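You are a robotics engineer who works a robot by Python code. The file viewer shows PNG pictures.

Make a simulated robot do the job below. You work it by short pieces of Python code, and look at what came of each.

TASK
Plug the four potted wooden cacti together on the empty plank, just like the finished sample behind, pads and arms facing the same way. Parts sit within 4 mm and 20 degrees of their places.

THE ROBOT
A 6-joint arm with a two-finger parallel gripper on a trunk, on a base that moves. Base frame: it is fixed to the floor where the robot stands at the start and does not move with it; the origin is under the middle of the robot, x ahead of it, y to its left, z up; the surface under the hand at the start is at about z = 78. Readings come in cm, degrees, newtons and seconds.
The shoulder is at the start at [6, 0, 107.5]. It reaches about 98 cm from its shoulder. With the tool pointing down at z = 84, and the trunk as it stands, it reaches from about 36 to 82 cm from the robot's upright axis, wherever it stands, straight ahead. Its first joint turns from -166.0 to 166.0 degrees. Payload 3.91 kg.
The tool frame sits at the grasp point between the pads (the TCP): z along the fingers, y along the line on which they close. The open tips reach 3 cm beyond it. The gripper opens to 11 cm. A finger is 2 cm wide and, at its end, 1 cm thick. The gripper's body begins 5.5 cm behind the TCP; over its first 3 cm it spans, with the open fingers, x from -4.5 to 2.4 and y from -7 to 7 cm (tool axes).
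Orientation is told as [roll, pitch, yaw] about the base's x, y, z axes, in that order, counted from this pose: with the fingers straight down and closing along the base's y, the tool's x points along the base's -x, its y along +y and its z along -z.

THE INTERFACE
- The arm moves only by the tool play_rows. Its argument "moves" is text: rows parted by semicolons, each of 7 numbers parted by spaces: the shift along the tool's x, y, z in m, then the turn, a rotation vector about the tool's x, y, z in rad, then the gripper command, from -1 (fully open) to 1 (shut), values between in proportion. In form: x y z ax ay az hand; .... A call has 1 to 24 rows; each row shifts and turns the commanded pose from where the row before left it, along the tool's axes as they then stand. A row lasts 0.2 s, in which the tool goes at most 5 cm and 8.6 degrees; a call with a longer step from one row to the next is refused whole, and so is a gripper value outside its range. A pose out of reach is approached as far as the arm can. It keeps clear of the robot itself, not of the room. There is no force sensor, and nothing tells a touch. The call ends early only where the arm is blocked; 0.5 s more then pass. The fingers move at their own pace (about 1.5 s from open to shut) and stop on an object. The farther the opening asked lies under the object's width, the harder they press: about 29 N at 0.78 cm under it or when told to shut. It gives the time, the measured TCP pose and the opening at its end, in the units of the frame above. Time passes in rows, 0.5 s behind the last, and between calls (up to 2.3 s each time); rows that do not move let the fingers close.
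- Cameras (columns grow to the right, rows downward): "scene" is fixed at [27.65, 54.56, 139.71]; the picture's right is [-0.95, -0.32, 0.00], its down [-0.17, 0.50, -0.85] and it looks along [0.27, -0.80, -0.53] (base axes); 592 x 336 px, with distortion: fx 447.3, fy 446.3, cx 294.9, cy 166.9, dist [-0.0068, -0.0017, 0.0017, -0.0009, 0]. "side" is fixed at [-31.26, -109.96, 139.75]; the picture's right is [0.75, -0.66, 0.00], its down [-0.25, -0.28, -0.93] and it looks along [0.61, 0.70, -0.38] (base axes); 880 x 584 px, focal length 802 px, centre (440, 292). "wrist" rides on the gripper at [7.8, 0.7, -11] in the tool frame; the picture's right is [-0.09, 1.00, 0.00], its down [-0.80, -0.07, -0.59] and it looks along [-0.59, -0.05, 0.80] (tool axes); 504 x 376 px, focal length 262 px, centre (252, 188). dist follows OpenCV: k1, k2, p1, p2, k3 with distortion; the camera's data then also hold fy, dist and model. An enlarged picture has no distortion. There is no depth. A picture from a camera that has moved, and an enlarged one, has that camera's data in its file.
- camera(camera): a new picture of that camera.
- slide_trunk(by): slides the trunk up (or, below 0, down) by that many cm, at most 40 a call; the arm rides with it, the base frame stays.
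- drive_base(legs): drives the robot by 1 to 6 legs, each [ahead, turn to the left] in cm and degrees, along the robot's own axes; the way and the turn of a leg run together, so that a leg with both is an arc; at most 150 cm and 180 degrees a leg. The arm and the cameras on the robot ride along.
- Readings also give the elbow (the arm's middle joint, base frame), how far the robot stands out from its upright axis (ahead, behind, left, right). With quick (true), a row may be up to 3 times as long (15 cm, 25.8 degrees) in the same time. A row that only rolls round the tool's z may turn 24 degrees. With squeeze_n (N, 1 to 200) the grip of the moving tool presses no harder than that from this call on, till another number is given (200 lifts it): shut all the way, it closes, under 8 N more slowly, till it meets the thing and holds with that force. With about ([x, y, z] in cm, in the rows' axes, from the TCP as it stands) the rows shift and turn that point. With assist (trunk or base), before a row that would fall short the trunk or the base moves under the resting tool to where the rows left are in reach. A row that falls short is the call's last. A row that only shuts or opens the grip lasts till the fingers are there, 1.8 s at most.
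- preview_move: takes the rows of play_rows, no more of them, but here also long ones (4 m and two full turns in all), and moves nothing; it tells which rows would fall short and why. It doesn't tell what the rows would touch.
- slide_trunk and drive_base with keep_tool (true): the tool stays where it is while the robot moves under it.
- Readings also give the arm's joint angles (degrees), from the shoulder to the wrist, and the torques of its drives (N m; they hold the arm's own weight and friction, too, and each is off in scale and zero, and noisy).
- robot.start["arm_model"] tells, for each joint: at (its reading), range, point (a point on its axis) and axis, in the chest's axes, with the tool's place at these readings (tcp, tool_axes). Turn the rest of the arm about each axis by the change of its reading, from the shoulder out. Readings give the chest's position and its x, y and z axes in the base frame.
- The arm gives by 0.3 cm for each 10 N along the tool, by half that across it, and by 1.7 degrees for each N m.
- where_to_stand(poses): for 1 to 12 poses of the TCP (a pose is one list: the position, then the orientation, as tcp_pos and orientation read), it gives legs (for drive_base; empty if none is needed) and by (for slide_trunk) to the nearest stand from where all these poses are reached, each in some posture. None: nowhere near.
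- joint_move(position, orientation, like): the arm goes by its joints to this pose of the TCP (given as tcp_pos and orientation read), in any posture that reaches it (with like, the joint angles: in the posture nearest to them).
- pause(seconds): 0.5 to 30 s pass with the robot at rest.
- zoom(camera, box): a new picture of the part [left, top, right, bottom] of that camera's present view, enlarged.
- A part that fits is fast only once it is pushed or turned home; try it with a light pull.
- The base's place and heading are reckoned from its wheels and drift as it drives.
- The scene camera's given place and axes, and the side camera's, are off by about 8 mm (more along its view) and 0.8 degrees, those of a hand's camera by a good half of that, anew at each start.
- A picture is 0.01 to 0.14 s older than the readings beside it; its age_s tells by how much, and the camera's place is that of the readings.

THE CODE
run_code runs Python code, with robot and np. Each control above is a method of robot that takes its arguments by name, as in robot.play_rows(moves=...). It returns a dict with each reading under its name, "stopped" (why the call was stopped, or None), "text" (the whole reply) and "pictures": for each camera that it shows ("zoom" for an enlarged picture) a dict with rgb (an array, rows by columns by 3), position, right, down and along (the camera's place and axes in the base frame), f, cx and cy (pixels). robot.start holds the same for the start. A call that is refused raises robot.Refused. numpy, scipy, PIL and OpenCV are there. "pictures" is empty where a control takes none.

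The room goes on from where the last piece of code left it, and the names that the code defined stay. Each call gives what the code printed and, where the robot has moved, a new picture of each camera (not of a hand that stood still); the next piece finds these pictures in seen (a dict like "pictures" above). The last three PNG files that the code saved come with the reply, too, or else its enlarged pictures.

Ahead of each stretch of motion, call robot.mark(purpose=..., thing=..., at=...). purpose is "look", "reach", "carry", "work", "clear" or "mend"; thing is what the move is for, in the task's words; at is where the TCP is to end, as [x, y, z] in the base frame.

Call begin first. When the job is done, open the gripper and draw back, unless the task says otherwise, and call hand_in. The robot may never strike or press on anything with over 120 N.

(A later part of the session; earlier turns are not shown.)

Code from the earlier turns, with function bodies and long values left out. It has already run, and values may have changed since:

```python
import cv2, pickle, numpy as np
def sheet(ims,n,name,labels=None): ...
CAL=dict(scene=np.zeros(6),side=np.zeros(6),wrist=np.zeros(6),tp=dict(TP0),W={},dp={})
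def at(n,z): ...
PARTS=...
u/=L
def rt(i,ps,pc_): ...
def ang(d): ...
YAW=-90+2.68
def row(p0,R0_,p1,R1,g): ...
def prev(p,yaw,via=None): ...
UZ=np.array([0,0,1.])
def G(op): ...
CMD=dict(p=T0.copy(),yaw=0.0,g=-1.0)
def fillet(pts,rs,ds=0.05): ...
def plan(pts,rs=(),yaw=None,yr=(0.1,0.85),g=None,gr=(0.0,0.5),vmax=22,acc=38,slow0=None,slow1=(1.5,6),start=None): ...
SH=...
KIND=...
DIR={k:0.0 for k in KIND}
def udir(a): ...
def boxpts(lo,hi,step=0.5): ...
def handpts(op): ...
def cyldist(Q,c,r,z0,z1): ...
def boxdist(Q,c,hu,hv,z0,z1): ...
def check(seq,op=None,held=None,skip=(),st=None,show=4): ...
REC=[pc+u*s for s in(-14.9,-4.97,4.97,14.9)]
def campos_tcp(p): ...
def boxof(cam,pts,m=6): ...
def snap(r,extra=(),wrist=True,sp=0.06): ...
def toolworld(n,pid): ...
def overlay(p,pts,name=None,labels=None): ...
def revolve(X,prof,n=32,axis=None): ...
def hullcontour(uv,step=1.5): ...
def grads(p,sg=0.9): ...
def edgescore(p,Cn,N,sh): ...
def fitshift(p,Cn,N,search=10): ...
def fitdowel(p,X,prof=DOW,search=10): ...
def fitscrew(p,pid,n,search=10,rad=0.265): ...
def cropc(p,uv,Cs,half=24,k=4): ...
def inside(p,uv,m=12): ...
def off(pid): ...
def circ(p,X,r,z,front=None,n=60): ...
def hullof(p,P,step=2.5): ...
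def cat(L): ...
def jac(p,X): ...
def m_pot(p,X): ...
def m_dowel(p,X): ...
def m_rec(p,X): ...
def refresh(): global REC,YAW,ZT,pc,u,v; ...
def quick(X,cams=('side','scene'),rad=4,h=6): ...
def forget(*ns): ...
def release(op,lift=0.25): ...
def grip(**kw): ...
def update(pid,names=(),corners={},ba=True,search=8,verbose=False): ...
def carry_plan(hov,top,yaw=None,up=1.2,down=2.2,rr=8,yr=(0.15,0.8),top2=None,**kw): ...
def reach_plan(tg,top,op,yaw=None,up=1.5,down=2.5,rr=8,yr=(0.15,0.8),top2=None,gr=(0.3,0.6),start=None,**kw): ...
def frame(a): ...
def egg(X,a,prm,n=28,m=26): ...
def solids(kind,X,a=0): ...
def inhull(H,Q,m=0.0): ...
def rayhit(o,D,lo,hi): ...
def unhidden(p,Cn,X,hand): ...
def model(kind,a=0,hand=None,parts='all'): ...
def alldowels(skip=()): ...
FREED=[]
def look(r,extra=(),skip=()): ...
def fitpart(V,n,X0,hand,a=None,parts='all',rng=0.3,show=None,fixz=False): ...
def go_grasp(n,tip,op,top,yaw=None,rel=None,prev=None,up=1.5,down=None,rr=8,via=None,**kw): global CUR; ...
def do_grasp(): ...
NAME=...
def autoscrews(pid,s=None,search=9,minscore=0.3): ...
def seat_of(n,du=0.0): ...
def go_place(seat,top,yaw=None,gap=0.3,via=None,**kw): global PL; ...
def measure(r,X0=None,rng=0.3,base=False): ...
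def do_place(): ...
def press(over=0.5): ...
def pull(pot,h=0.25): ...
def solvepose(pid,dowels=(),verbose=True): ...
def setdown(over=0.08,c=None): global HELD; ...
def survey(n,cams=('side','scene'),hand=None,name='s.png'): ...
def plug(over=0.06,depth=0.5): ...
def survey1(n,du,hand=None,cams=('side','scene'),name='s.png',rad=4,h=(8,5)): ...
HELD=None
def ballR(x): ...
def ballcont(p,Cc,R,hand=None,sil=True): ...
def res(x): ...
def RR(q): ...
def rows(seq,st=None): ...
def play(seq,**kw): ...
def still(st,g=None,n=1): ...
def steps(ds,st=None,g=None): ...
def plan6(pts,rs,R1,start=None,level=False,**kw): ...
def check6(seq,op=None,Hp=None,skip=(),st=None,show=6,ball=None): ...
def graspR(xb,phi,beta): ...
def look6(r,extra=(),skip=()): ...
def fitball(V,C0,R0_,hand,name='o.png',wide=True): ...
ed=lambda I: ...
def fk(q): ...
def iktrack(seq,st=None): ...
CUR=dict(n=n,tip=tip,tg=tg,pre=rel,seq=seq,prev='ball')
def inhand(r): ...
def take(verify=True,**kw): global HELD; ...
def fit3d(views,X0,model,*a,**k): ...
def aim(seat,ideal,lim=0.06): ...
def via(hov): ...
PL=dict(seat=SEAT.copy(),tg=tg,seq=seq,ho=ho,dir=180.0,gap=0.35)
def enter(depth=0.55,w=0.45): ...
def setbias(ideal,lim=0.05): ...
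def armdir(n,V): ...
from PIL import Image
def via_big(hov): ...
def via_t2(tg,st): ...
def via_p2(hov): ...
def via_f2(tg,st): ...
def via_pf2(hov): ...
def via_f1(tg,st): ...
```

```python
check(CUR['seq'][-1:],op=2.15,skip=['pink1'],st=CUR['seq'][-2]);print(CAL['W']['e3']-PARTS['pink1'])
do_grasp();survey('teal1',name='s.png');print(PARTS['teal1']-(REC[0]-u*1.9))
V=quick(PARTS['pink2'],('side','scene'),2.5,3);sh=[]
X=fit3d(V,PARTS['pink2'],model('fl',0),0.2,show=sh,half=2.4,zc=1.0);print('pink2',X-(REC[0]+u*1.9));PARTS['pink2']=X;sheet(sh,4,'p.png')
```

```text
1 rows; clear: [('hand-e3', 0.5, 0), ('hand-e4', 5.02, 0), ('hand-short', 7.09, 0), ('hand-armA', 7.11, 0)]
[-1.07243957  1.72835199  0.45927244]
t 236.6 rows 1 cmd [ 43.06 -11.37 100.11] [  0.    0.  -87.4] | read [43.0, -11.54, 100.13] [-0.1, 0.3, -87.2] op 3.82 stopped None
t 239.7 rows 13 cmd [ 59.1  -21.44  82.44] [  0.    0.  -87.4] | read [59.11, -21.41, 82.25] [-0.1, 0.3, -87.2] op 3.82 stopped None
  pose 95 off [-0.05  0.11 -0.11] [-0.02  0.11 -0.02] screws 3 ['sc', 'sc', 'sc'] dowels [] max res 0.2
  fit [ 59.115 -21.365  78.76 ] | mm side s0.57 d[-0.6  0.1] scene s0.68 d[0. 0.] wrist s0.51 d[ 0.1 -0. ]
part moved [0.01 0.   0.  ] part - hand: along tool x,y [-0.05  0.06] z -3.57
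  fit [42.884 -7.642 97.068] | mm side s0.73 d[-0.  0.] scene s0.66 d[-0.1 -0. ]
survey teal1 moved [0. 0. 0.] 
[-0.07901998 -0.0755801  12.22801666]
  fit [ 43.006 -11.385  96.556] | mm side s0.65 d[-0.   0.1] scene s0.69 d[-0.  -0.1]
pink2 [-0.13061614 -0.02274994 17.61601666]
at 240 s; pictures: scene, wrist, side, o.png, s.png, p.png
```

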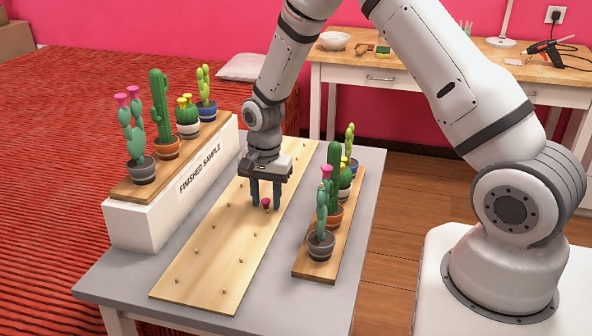

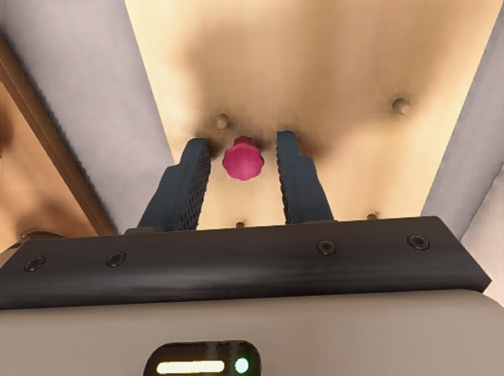

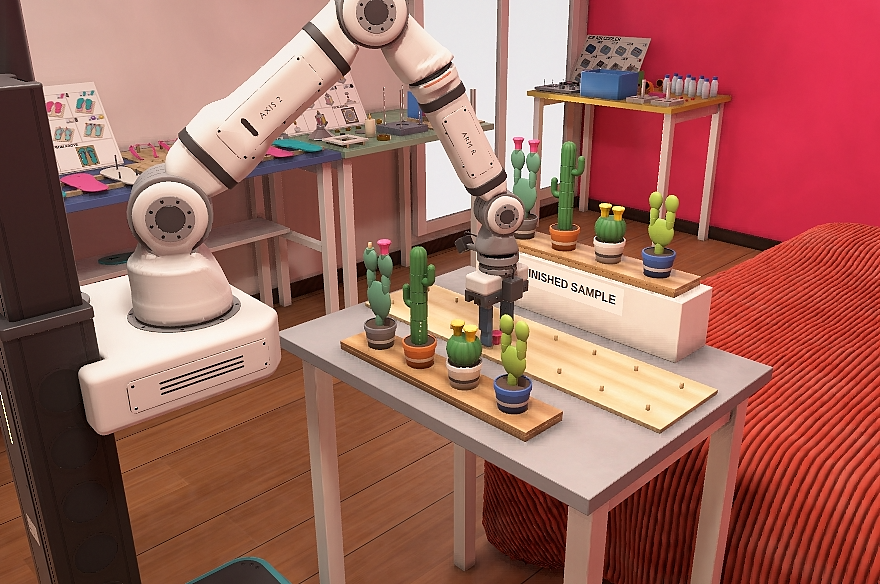

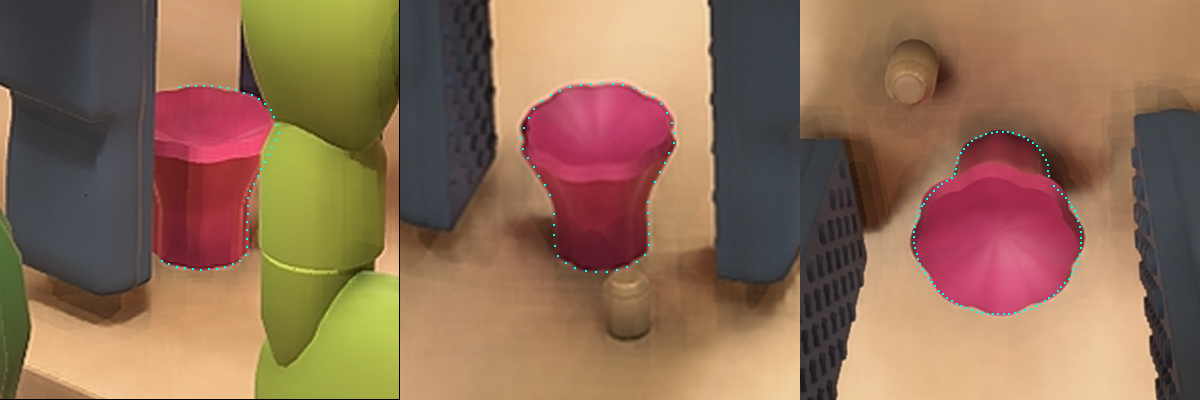

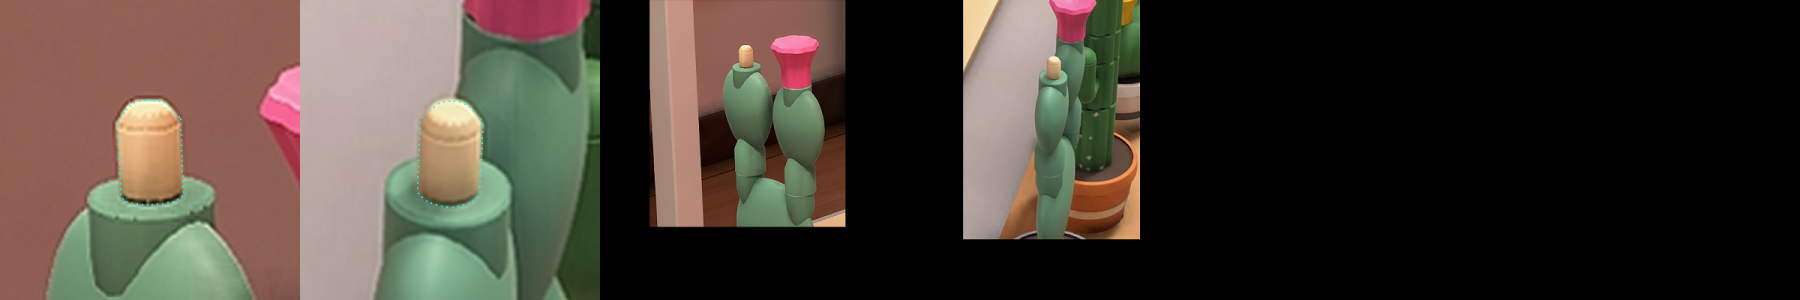

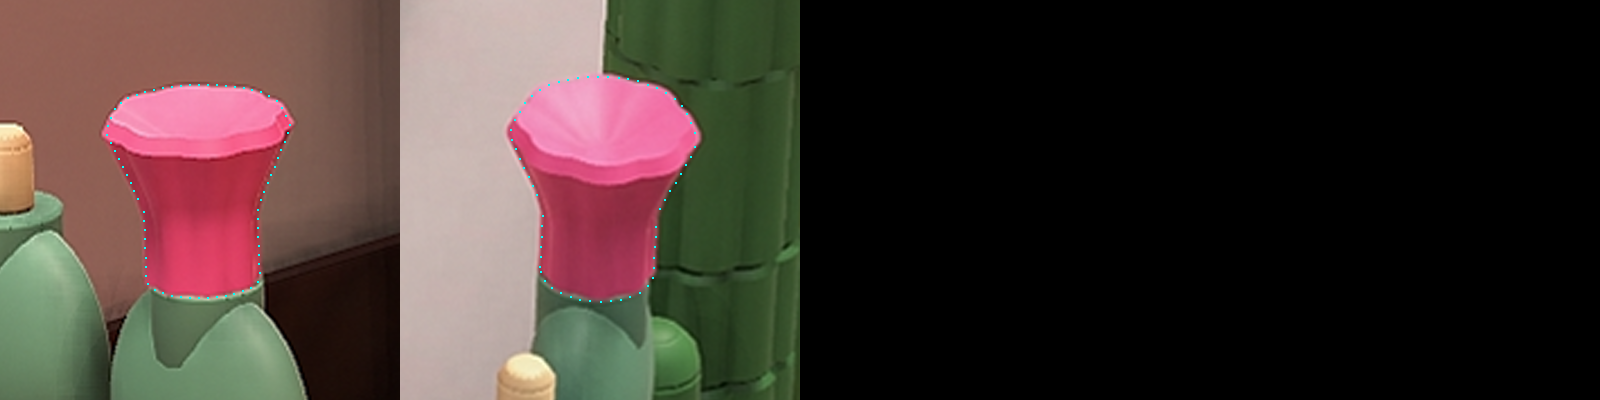

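```python
take()
def via_pf1(hov):
    st=dict(CMD,g=1.0);a=CMD['p'].copy();a[2]=93.0
    m=np.array([51.5,-11.0,103.0]);b=np.array([hov[0],hov[1],106.0])
    return plan([a,m,b,hov],[(7.5,6),(7,4),(4.0,2.3)],yaw=CMD['yaw'],slow0=(1.2,6),slow1=(2.0,4.5),start=st,g=1.0)
go_place(aim(seat_of('teal1'),REC[0]-u*1.9,0.03),0,via=via_pf1);PL['seat']=seat_of('teal1');check(PL['seq'],op=HELD['op'],held=HELD,show=10)
print([q['p'].round(1).tolist() for q in PL['seq']])
```

```text
t 241.4 rows 1 cmd [ 59.1  -21.44  82.44] [  0.    0.  -87.4] | read [59.13, -21.45, 82.31] [-0.2, 0.3, -87.2] op 2.19 stopped None
  pose 96 off [ 0.02  0.09 -0.07] [-0.07  0.08 -0.05] screws 3 ['sc', 'sc', 'sc'] dowels [0.44] max res 0.4
  fit [ 59.084 -21.379  78.768] | mm side s0.56 d[-0.6 -0.1] scene s0.57 d[-0.1  0.1] wrist s0.47 d[0.2 0. ]
in hand [-0.03 -0.04 -3.6 ] expected [ 0.   -0.04 -3.57]
14 rows; clear: [('part-teal1', 0.41, 13), ('hand-e3', 0.5, 0), ('part-e3', 0.87, 0), ('hand-teal1', 1.13, 13), ('part-pink2', 1.51, 13)]
14 rows; clear: [('part-teal1', 0.41, 13), ('hand-e3', 0.5, 0), ('part-e3', 0.87, 0), ('hand-teal1', 1.13, 13), ('part-pink2', 1.51, 13), ('hand-pink2', 1.79, 13), ('part-teal2', 2.16, 13), ('hand-teal2', 2.66, 13), ('part-e4', 4.97, 0), ('hand-e4', 5.02, 0)]
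[[59.1, -21.4, 83.2], [59.1, -21.4, 84.7], [59.0, -21.4, 87.6], [58.5, -20.6, 91.7], [57.2, -18.8, 95.4], [55.2, -16.1, 98.1], [53.0, -13.3, 100.7], [50.3, -10.9, 103.1], [46.8, -9.2, 104.6], [44.1, -8.1, 105.2], [43.0, -7.7, 104.1], [42.9, -7.7, 103.0], [42.9, -7.7, 102.1], [42.9, -7.7, 101.4]]
at 241 s; pictures: scene, wrist, side, o.png, p.png
```

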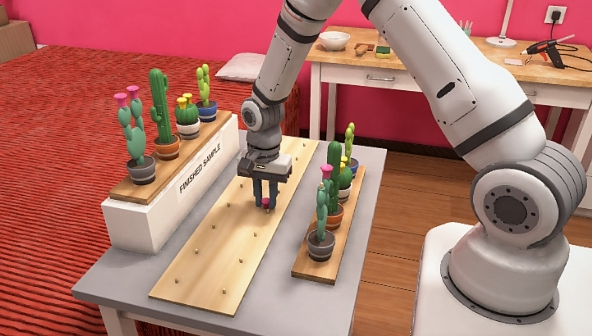

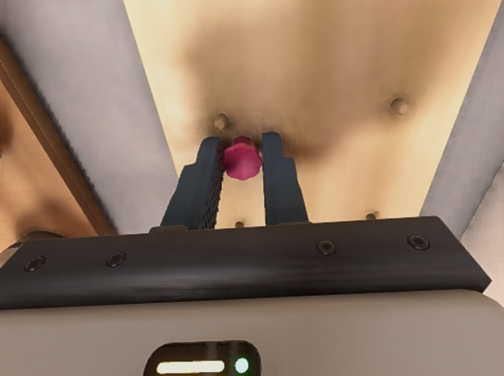

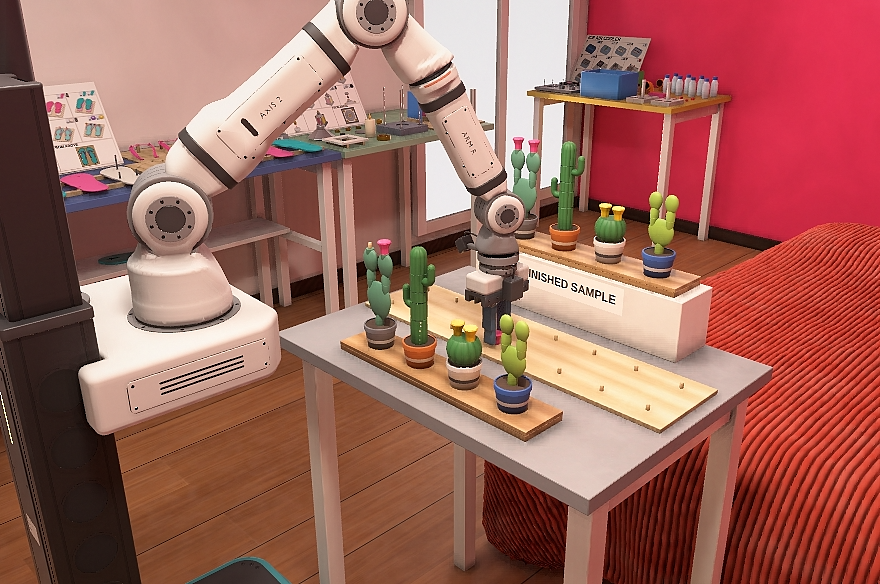

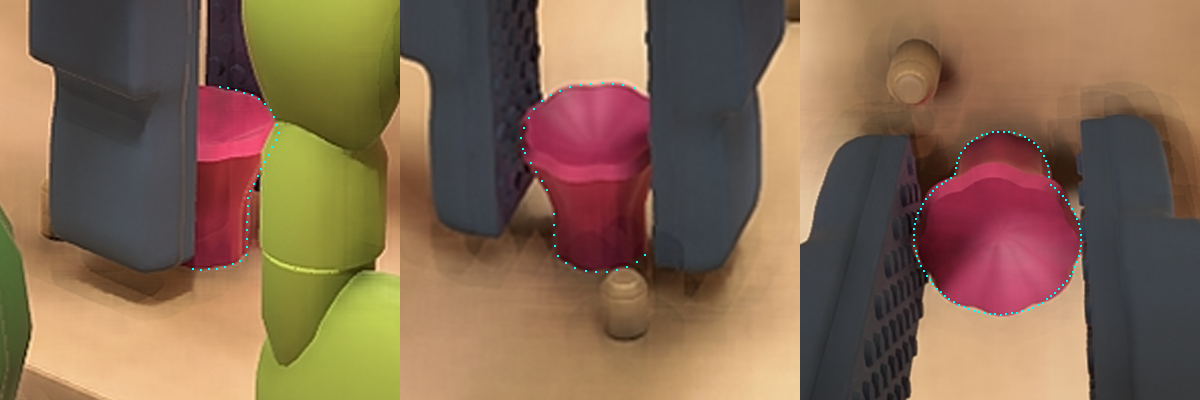

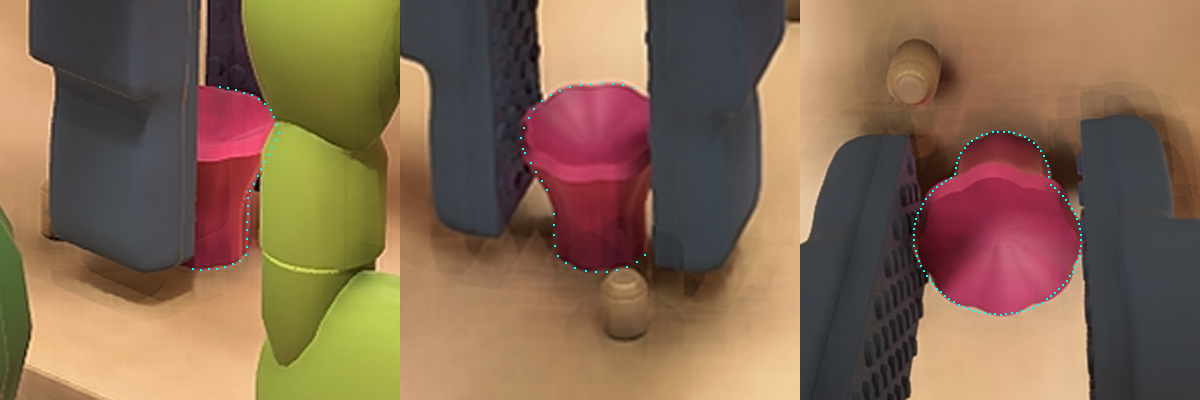

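```python
do_place()
```

```text
t 244.7 rows 14 cmd [ 42.92  -7.65 101.45] [  0.    0.  -87.4] | read [42.93, -7.58, 101.55] [0.1, 0.0, -87.3] op 2.14 stopped None
  pose 97 off [-0.04  0.09  0.11] [ 0.16 -0.05 -0.01] screws 4 ['sc', 'sc', 'sc', 'sc'] dowels [0.49, 0.55, 0.47, 0.46, 0.46] max res 0.8
  fit [42.839 -7.647 97.943] | mm side s0.61 d[0.1 0. ] scene s0.61 d[-0.1 -0.1] wrist s0.45 d[-0.1 -0.2]
  fit [42.83  -7.635 97.943] | mm side s0.58 d[-0.  -0.2] scene s0.67 d[ 0.1 -0.3] wrist s0.60 d[-0.1 -0.1]
  base - whole [-0.01  0.01  0.  ]
part - seat [-0.04 -0.    1.37] slip in hand [-0.01 -0.04 -0.01]
  fit [42.884 -7.637 97.068] | mm side s0.58 d[0.1 0.1] scene s0.55 d[0. 0.] wrist s0.50 d[ 0.1 -0.2]
dowel - expected [0.   0.01 0.  ]
at 245 s; pictures: scene, wrist, side, o.png
```

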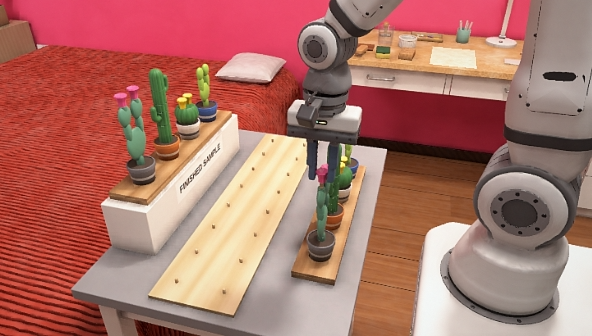

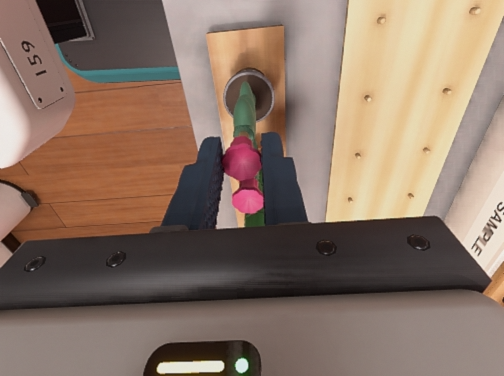

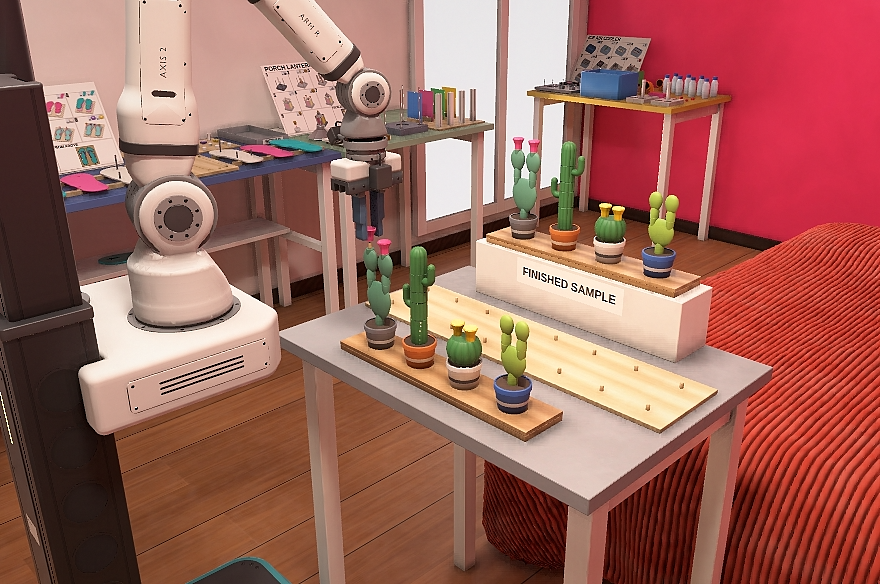

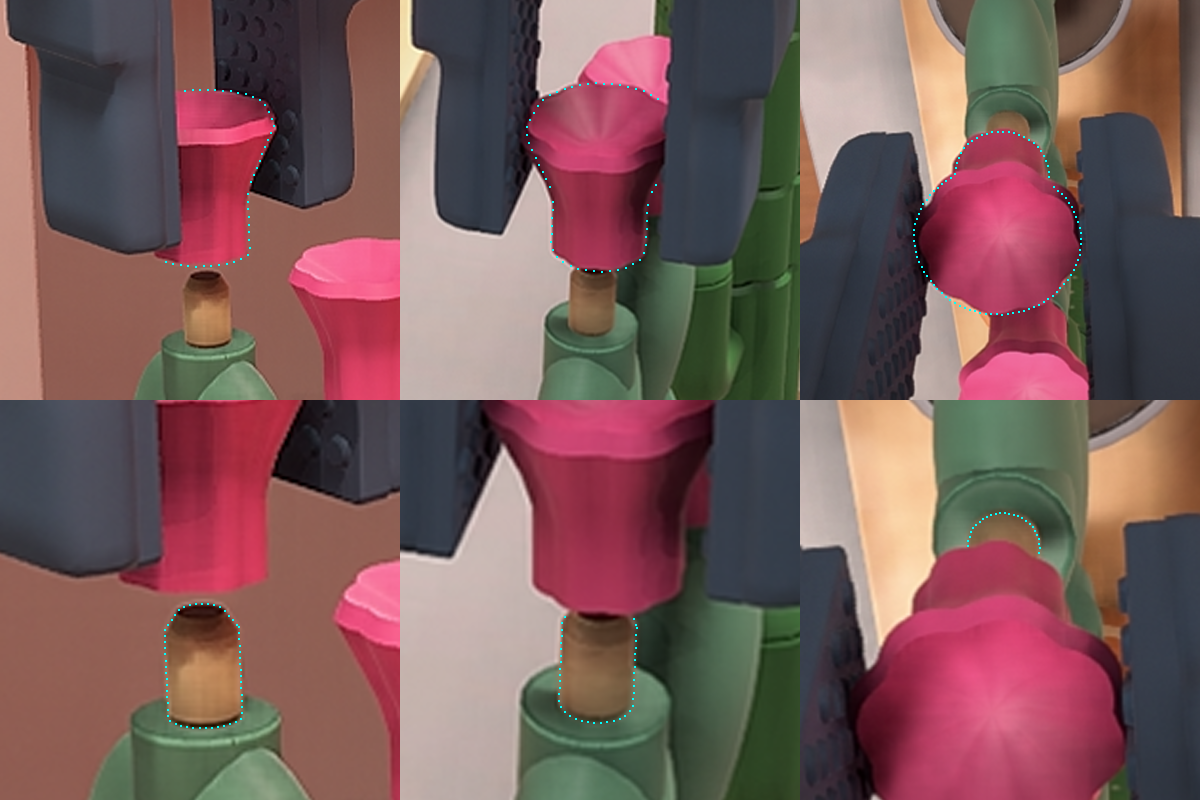

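```python
setbias(REC[0]-u*1.9,0.03);plug(over=0.04)
```

```text
bias [0.02 0.02 0.  ] seat - ideal [-0.08 -0.08]
correct [ 0.04  0.03 -0.  ]
t 245.5 rows 3 cmd [ 42.97  -7.62 100.64] [  0.    0.  -87.4] | read [43.11, -7.63, 100.6] [0.1, 0.0, -87.3] op 2.14 stopped None
  pose 98 off [0.   0.04 0.08] [ 0.18 -0.02 -0.03] screws 4 ['sc', 'sc', 'sc', 'sc'] dowels [0.43, 0.49, 0.55, 0.5, 0.45, 0.46] max res 1.0
  fit [42.929 -7.628 97.11 ] | mm side s0.60 d[ 0.1 -0. ] scene s0.62 d[ 0.  -0.1] wrist s0.47 d[-0.  0.]
part - seat [0.04 0.01 0.54] slip in hand [-0.01 -0.01  0.  ]
t 246.1 rows 2 cmd [ 42.97  -7.62 100.09] [  0.    0.  -87.4] | read [43.06, -7.65, 100.14] [0.2, 0.0, -87.3] op 2.14 stopped None
  pose 99 off [0.01 0.07 0.08] [ 0.22 -0.05 -0.04] screws 4 ['sc', 'sc', 'sc', 'sc'] dowels [0.47, 0.53, 0.47, 0.46, 0.43] max res 0.9
  fit [42.926 -7.63  96.537] | mm side s0.64 d[ 0. -0.] scene s0.62 d[-0.1 -0.1] wrist s0.44 d[ 0. -0.]
SET: part - seat [ 0.04  0.01 -0.03]
at 246 s; pictures: scene, wrist, side, o.png
```

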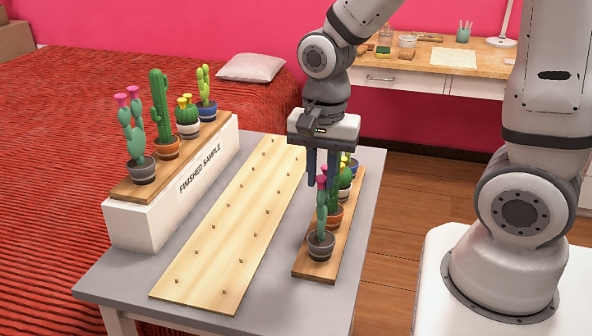

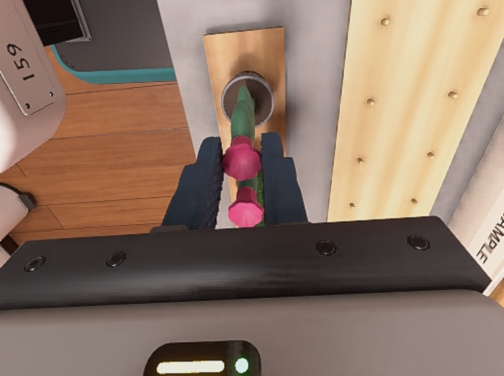

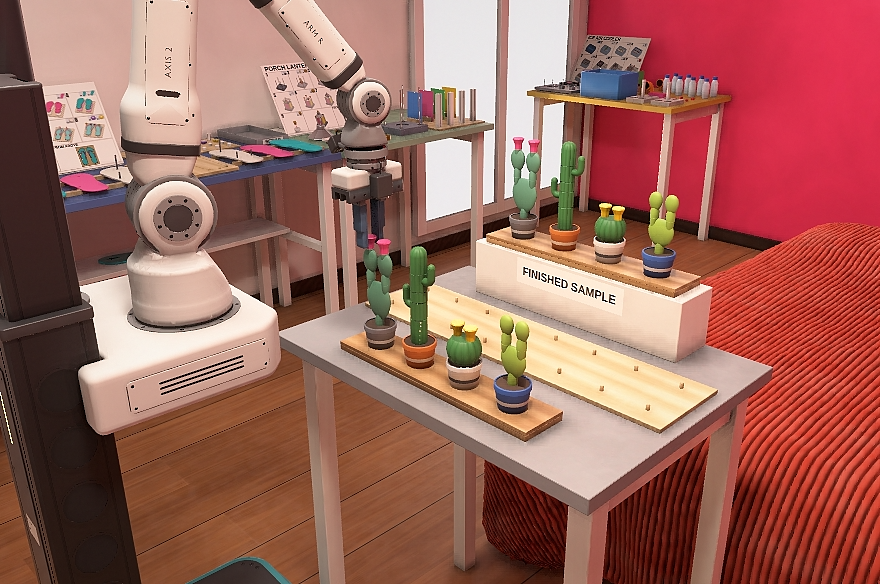

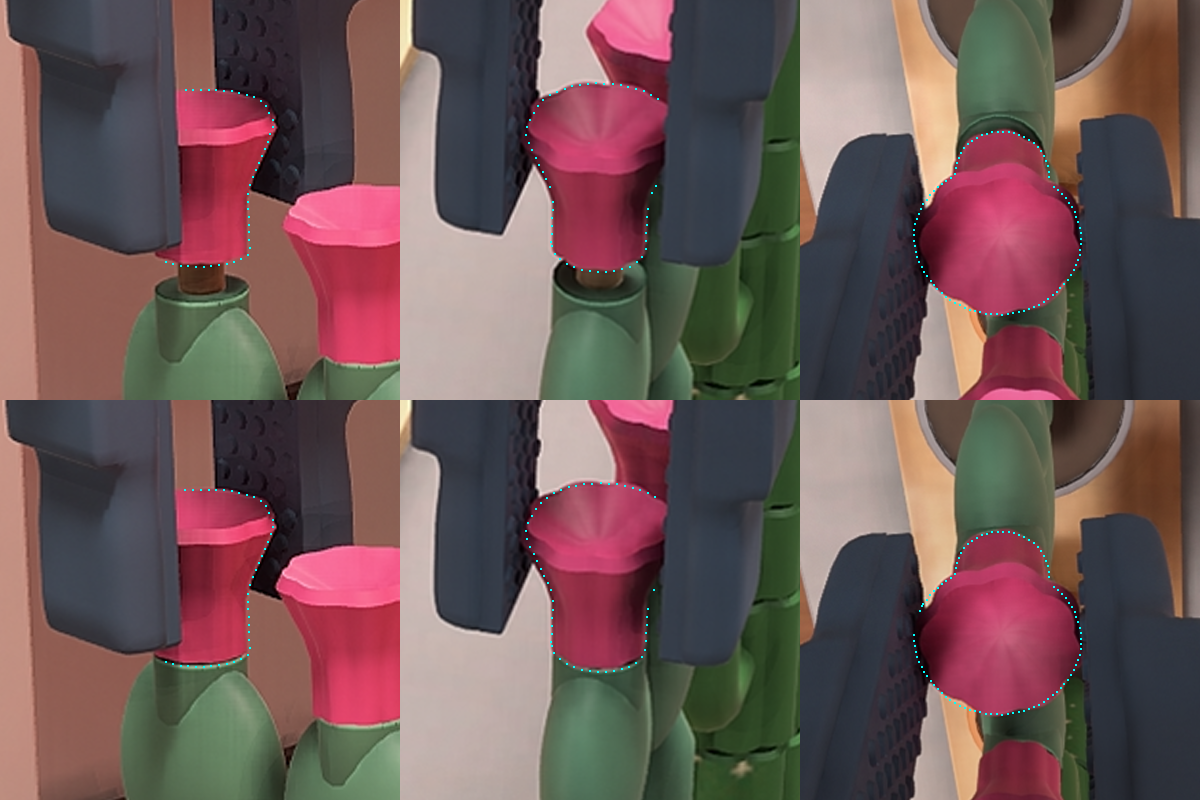

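```python
pre=still(CMD,g=G(4.2));st=pre[-1]
a=st['p']+UZ*7.5;end=np.array([43.0,2.0,114.0])
seq=plan([a,end],[(4.0,5.0)],yaw=YAW,g=-1.0,gr=(0.2,0.6),start=st,slow1=None)
check(seq,st=st);txt=robot.preview_move(moves=rows(pre+seq))['text'];print(txt[:200]);assert 'every row' in txt
robot.mark(purpose='clear',thing=NAME['pink1'],at=end.tolist())
play(pre);r=play(seq);print(r['opening'])
```

```text
8 rows; clear: [('hand-pink1', 0.9, 1), ('hand-teal1', 1.48, 0), ('hand-pink2', 2.27, 0), ('hand-teal2', 2.31, 0)]
every row is in reach
t 247.0 rows 1 cmd [ 42.97  -7.62 100.09] [  0.    0.  -87.4] | read [42.97, -7.76, 99.97] [0.2, 0.0, -87.3] op 4.24 stopped None
t 249.1 rows 8 cmd [ 43.   2. 114.] [  0.    0.  -87.4] | read [42.97, 1.7, 113.88] [0.1, -0.1, -87.4] op 10.97 stopped None
10.97
at 249 s; pictures: scene, wrist, side
```

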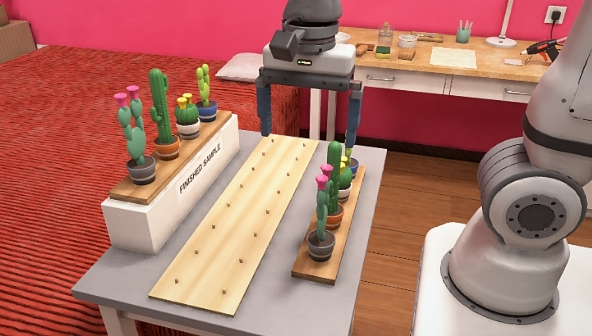

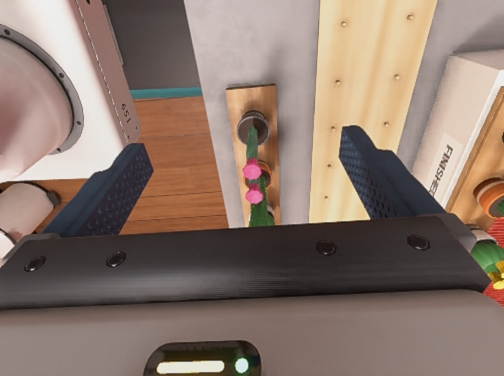

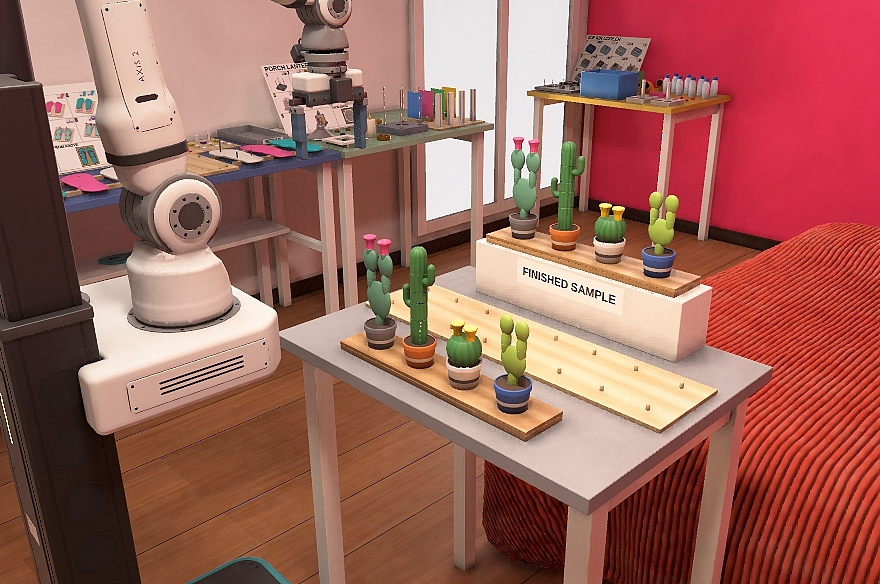

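```python
def Z(cam,box,h=760):
    im=robot.zoom(camera=cam,box=box)['pictures']['zoom']['rgb'];return cv2.resize(im,(int(im.shape[1]*h/im.shape[0]),h),interpolation=cv2.INTER_CUBIC)
Image.fromarray(np.hstack([Z('side',[345,225,450,385]),Z('side',[495,128,595,262])])).save('o.png')
Image.fromarray(np.hstack([Z('side',[435,305,545,425],620),Z('side',[585,182,685,290],620)])).save('p.png')
Image.fromarray(np.hstack([Z('scene',[285,115,375,290]),Z('scene',[100,55,240,205])])).save('s.png')
```

```text
at 249 s; pictures: p.png
```

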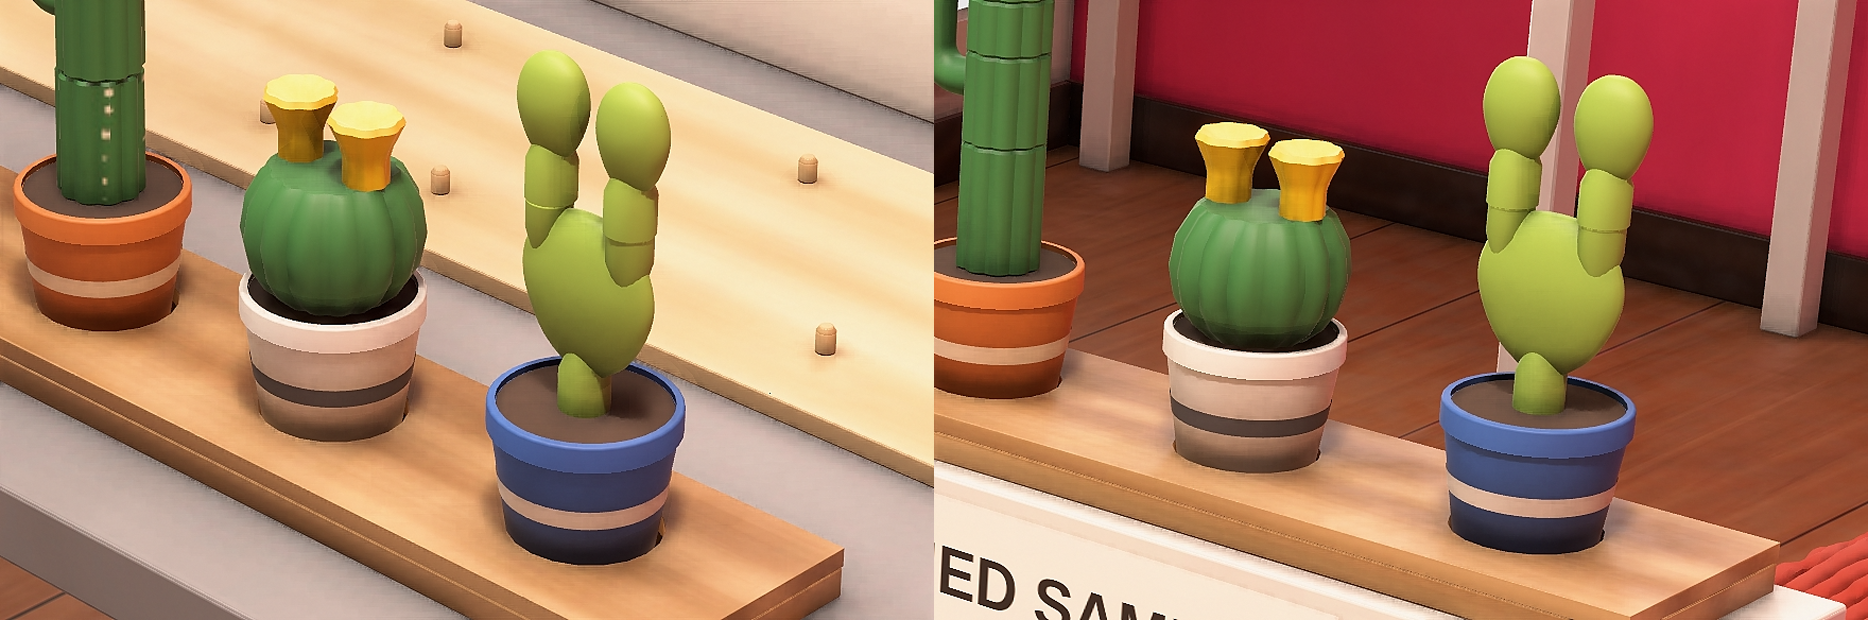

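```python
Image.fromarray(np.hstack([Z('side',[345,225,450,385],700),Z('side',[495,128,595,262],700)])).save('f1.png')
```

```text
at 249 s; pictures: none, as the robot has not moved
```

```python
Image.fromarray(np.hstack([Z('scene',[285,115,375,290],700),Z('scene',[100,55,240,205],700)])).save('f2.png')
```

```text
at 249 s; pictures: none, as the robot has not moved
```

```python
import os
for a_,b_ in(('f1.png','o.png'),('f2.png','s.png')):
    im=Image.open(a_);print(im.size,os.path.getsize(a_));im.resize((im.size[0]*6//7,im.size[1]*6//7),Image.LANCZOS).save(b_);print(os.path.getsize(b_))
```

```text
(2108, 700) 1644888
1307818
(2474, 700) 1929221
1588576
at 249 s; pictures: o.png
```

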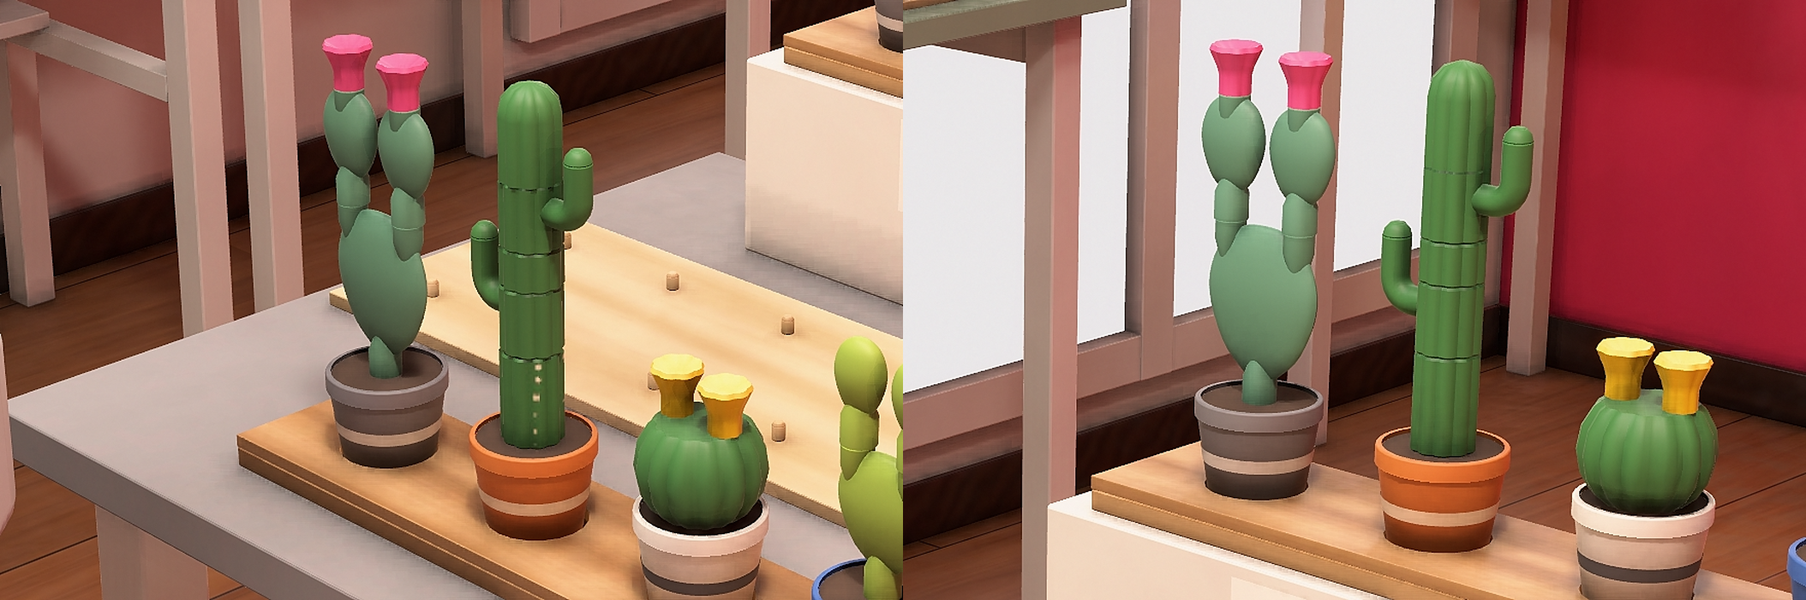

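```python
P0=4.42
IDEAL={'tealBig':(0,0,P0),'teal1':(0,-1.9,P0+7.8),'teal2':(0,1.9,P0+7.8),'pink1':(0,-1.9,P0+13.2),'pink2':(0,1.9,P0+13.2),
 'tall':(1,0,P0),'armA':(1,0,P0+4.2),'short':(1,0,P0+7.2),'armB':(1,0,P0+9.0),'cap':(1,0,P0+12.0),
 'ball':(2,0,P0),'yel1':(2,-1.35,P0+4.1),'yel2':(2,1.35,P0+4.1),'limeBig':(3,0,P0),'lime1':(3,-1.5,P0+6),'lime2':(3,1.5,P0+6)}
sh=[]
for n_,(i_,du_,dz_) in IDEAL.items():
    I=REC[i_]+u*du_+UZ*dz_;k_=KIND[n_];h_=max(z1 for *_,z1 in SH[k_])
    V=quick(I,('side','scene'),3.6,h_+0.5);s_=[]
    try:
        X=fit3d(V,PARTS[n_],model(k_,DIR[n_]),0.2,show=s_,half=max(2.2,h_*0.65),zc=h_/2,fixz=k_ in('tall','short','arm'))
        print('   ==>',n_,'off (mm)',((X-I)*10).round(1),'tracked',((PARTS[n_]-I)*10).round(1),'dir',round(DIR[n_],1))
    except Exception as e: print(n_,'ERR',e)
    sh+=[cv2.resize(i,(200,200),interpolation=cv2.INTER_AREA) for i in s_]
sheet(sh,8,'o.png')
for n_,i_ in(('grey',0),('orange',1),('white',2),('blue',3)): print(n_,((PARTS[n_]-REC[i_])*10).round(1))
Image.open('f2.png').resize((1600,453),Image.LANCZOS).save('p.png')
```

```text
fit [42.914 -9.516 83.356] | mm side s0.37 d[ 0.1 -0.1] scene s0.29 d[ 0. -0.]
   ==> tealBig off (mm) [-1.4 -0.5 -0. ] tracked [-1.2 -0.5  0.1] dir 0.1
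  fit [42.884 -7.642 91.082] | mm side s0.41 d[-0.   0.1] scene s0.42 d[ 0.1 -0.9]
   ==> teal1 off (mm) [-0.8 -0.8 -0.8] tracked [-0.8 -0.8  0.1] dir 0.0
  fit [ 43.023 -11.442  91.185] | mm side s0.41 d[0.  0.8] scene s0.23 d[ 0.1 -0.3]
   ==> teal2 off (mm) [-1.1 -0.8  0.2] tracked [-0.9 -0.5  0.1] dir 0.0
  fit [42.9   -7.625 96.556] | mm side s0.65 d[0. 0.] scene s0.66 d[ 0.  -0.1]
   ==> pink1 off (mm) [-0.6 -0.6 -0. ] tracked [-0.8 -0.8  0.1] dir 0.0
  fit [ 43.006 -11.385  96.556] | mm side s0.65 d[0. 0.] scene s0.56 d[ 0.  -0.1]
   ==> pink2 off (mm) [-1.3 -0.2 -0. ] tracked [-1.3 -0.2 -0. ] dir 0.0
  fit [ 43.459 -19.251  83.372] | mm side s0.37 d[ 0.  -0.1] scene s0.26 d[-0.2  0.9]
   ==> tall off (mm) [-0.5  1.8  0.1] tracked [-0.5  1.8  0.1] dir 0.0
  fit [ 43.483 -19.27   87.584] | mm side s0.40 d[ 0.  -0.6] scene s0.30 d[0.  0.2]
   ==> armA off (mm) [-0.2  1.6  0.2] tracked [-0.2  1.4  0.2] dir 180.0
  fit [ 43.535 -19.322  90.572] | mm side s0.24 d[-0.   0.1] scene s0.19 d[-0.3  0.3]
   ==> short off (mm) [0.3 1.1 0.1] tracked [-0.   1.1  0.1] dir -57.4
  fit [ 43.49  -19.346  92.384] | mm side s0.28 d[ 0.1 -0.6] scene s0.22 d[-0.2  0.2]
   ==> armB off (mm) [-0.2  0.8  0.2] tracked [0.1 0.8 0.2] dir 0.0
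  fit [ 43.49  -19.375  95.372] | mm side s0.55 d[0.  0.1] scene s0.65 d[0. 0.]
   ==> cap off (mm) [-0.2  0.6  0.1] tracked [0.1 0.8 0.2] dir 0.0
  fit [ 43.916 -29.447  83.399] | mm side s0.24 d[ 0.  -0.1] scene s0.28 d[0.1 0.3]
   ==> ball off (mm) [-0.5 -0.5  0.4] tracked [-0.3  0.1  0.1] dir -0.0
  fit [ 43.871 -28.026  87.473] | mm side s0.57 d[-0. -0.] scene s0.40 d[-0.   0.1]
   ==> yel1 off (mm) [-0.3  0.2  0.1] tracked [-0.1  0.5  0. ] dir 0.0
  fit [ 43.955 -30.739  87.473] | mm side s0.58 d[0.1 0. ] scene s0.44 d[0.  0.2]
   ==> yel2 off (mm) [-0.7  0.1  0.1] tracked [-0.4  0.2  0. ] dir 0.0
  fit [ 44.342 -39.304  83.355] | mm side s0.32 d[-0. -0.] scene s0.27 d[-0.  0.]
   ==> limeBig off (mm) [-0.8  0.6 -0.1] tracked [-0.8  0.6  0.1] dir -2.5
  fit [ 44.381 -37.777  89.35 ] | mm side s0.70 d[0. 0.] scene s0.29 d[-0.1 -0.1]
   ==> lime1 off (mm) [ 0.3  0.9 -0.1] tracked [0.1 0.7 0.1] dir 0.0
  fit [ 44.145 -40.985  89.486] | mm side s0.70 d[ 0. -0.] scene s0.12 d[-0.2  1.7]
   ==> lime2 off (mm) [-3.5 -1.2  1.3] tracked [-1.3  0.7 -0. ] dir 0.0
grey [-0.3 -0.7  0. ]
orange [-0.5  1.1  0.2]
white [0.2 0.6 0.2]
blue [-0.  -0.2  0.2]
at 249 s; pictures: o.png, p.png
```

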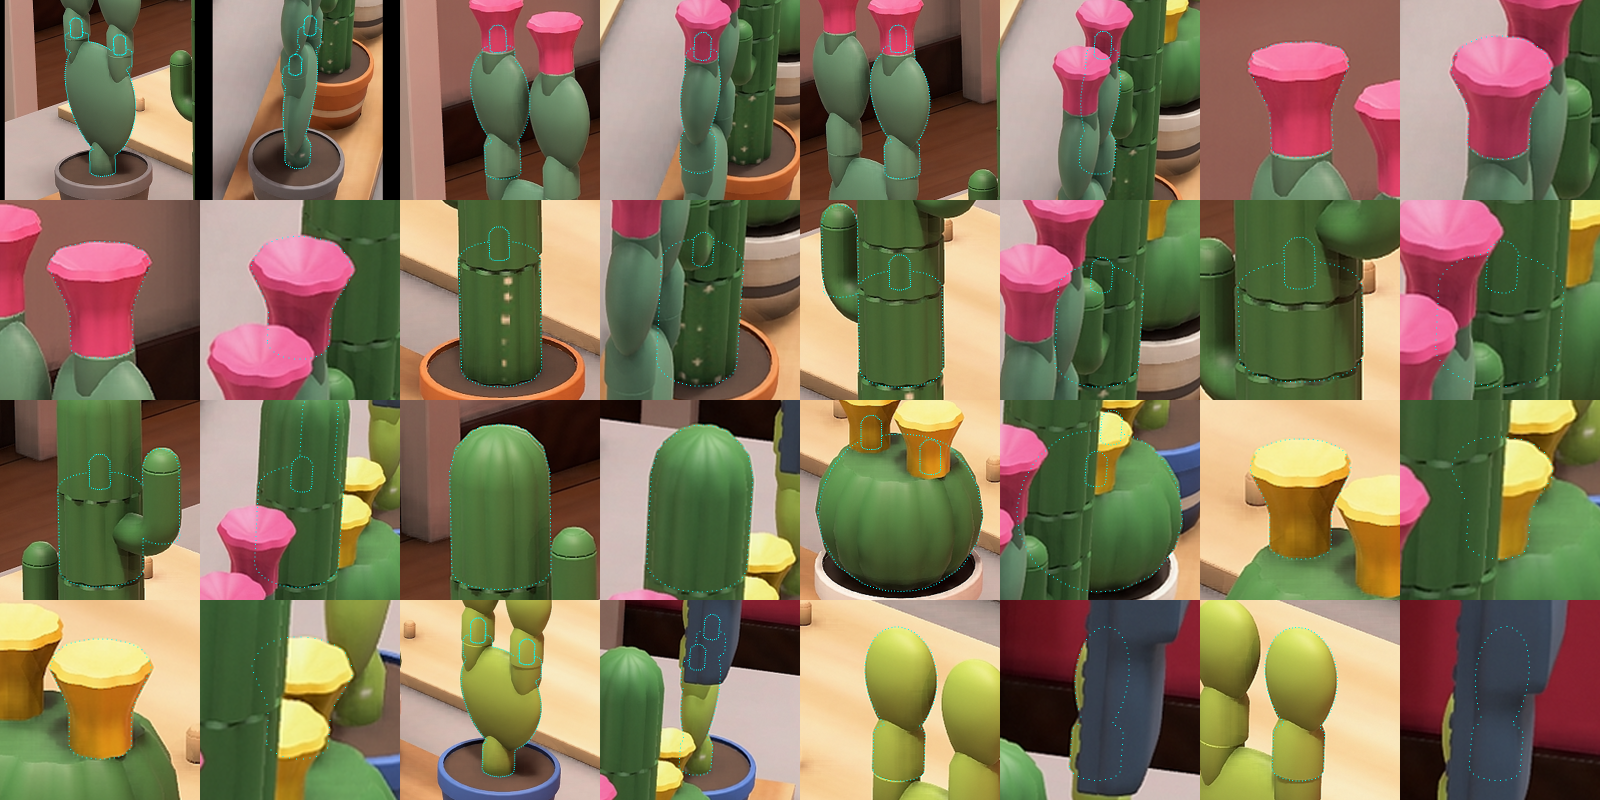

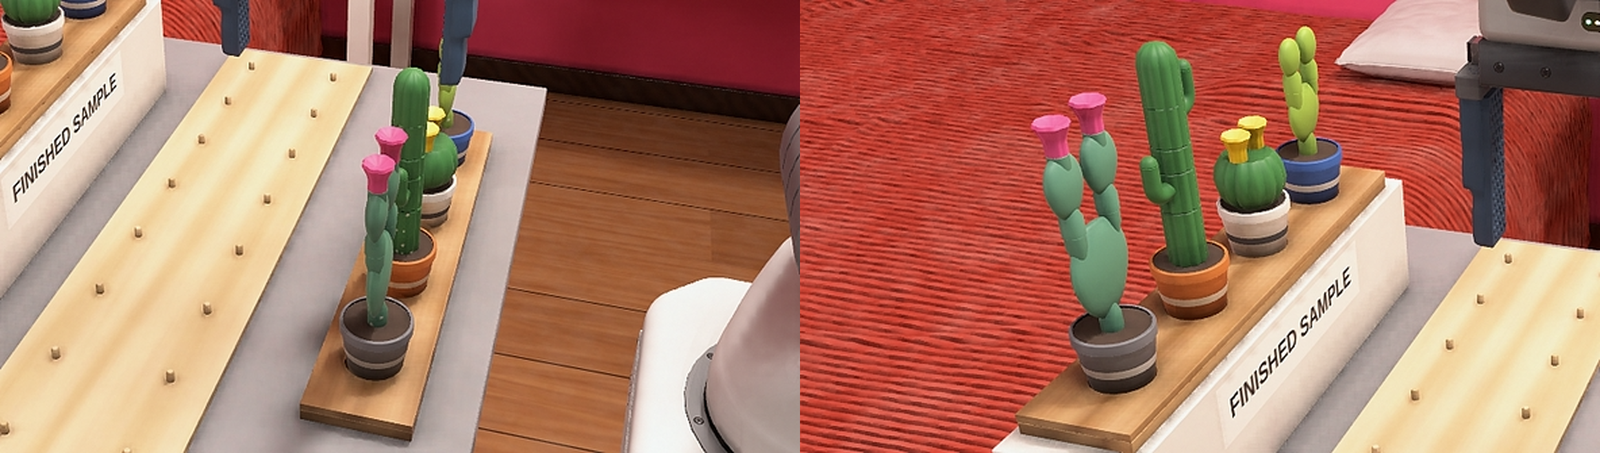

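```python
sh=[]
for n_ in('lime1','lime2'):
    i_,du_,dz_=IDEAL[n_];I=REC[i_]+u*du_+UZ*dz_
    V=quick(I,('side',),3.0,5);X=fit3d(V,PARTS[n_],model('lime',0),0.25,show=sh,half=3,zc=2.1,fixz=True);print(n_,((X-I)*10).round(1))
sheet(sh,2,'o.png')
```

```text
fit [ 44.352 -37.806  89.367] | mm side s0.70 d[-0. -0.]
lime1 [-0.   0.6  0.1]
  fit [ 44.345 -40.802  89.36 ] | mm side s0.70 d[0. 0.]
lime2 [-1.5  0.6 -0. ]
at 249 s; pictures: o.png
```

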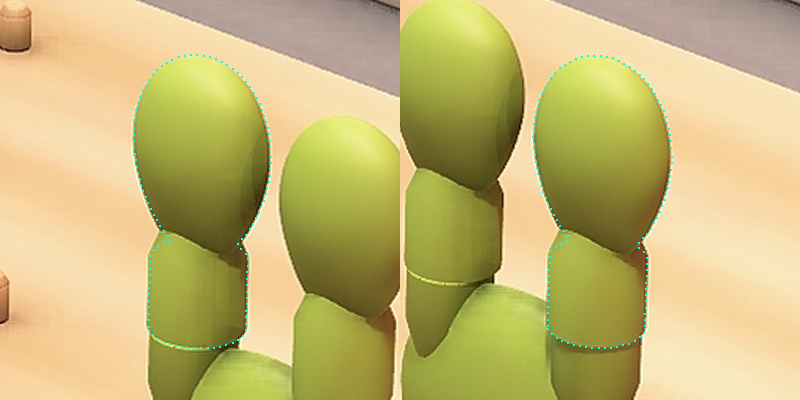

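Request:
hand_in()

```text
Handed in.
```

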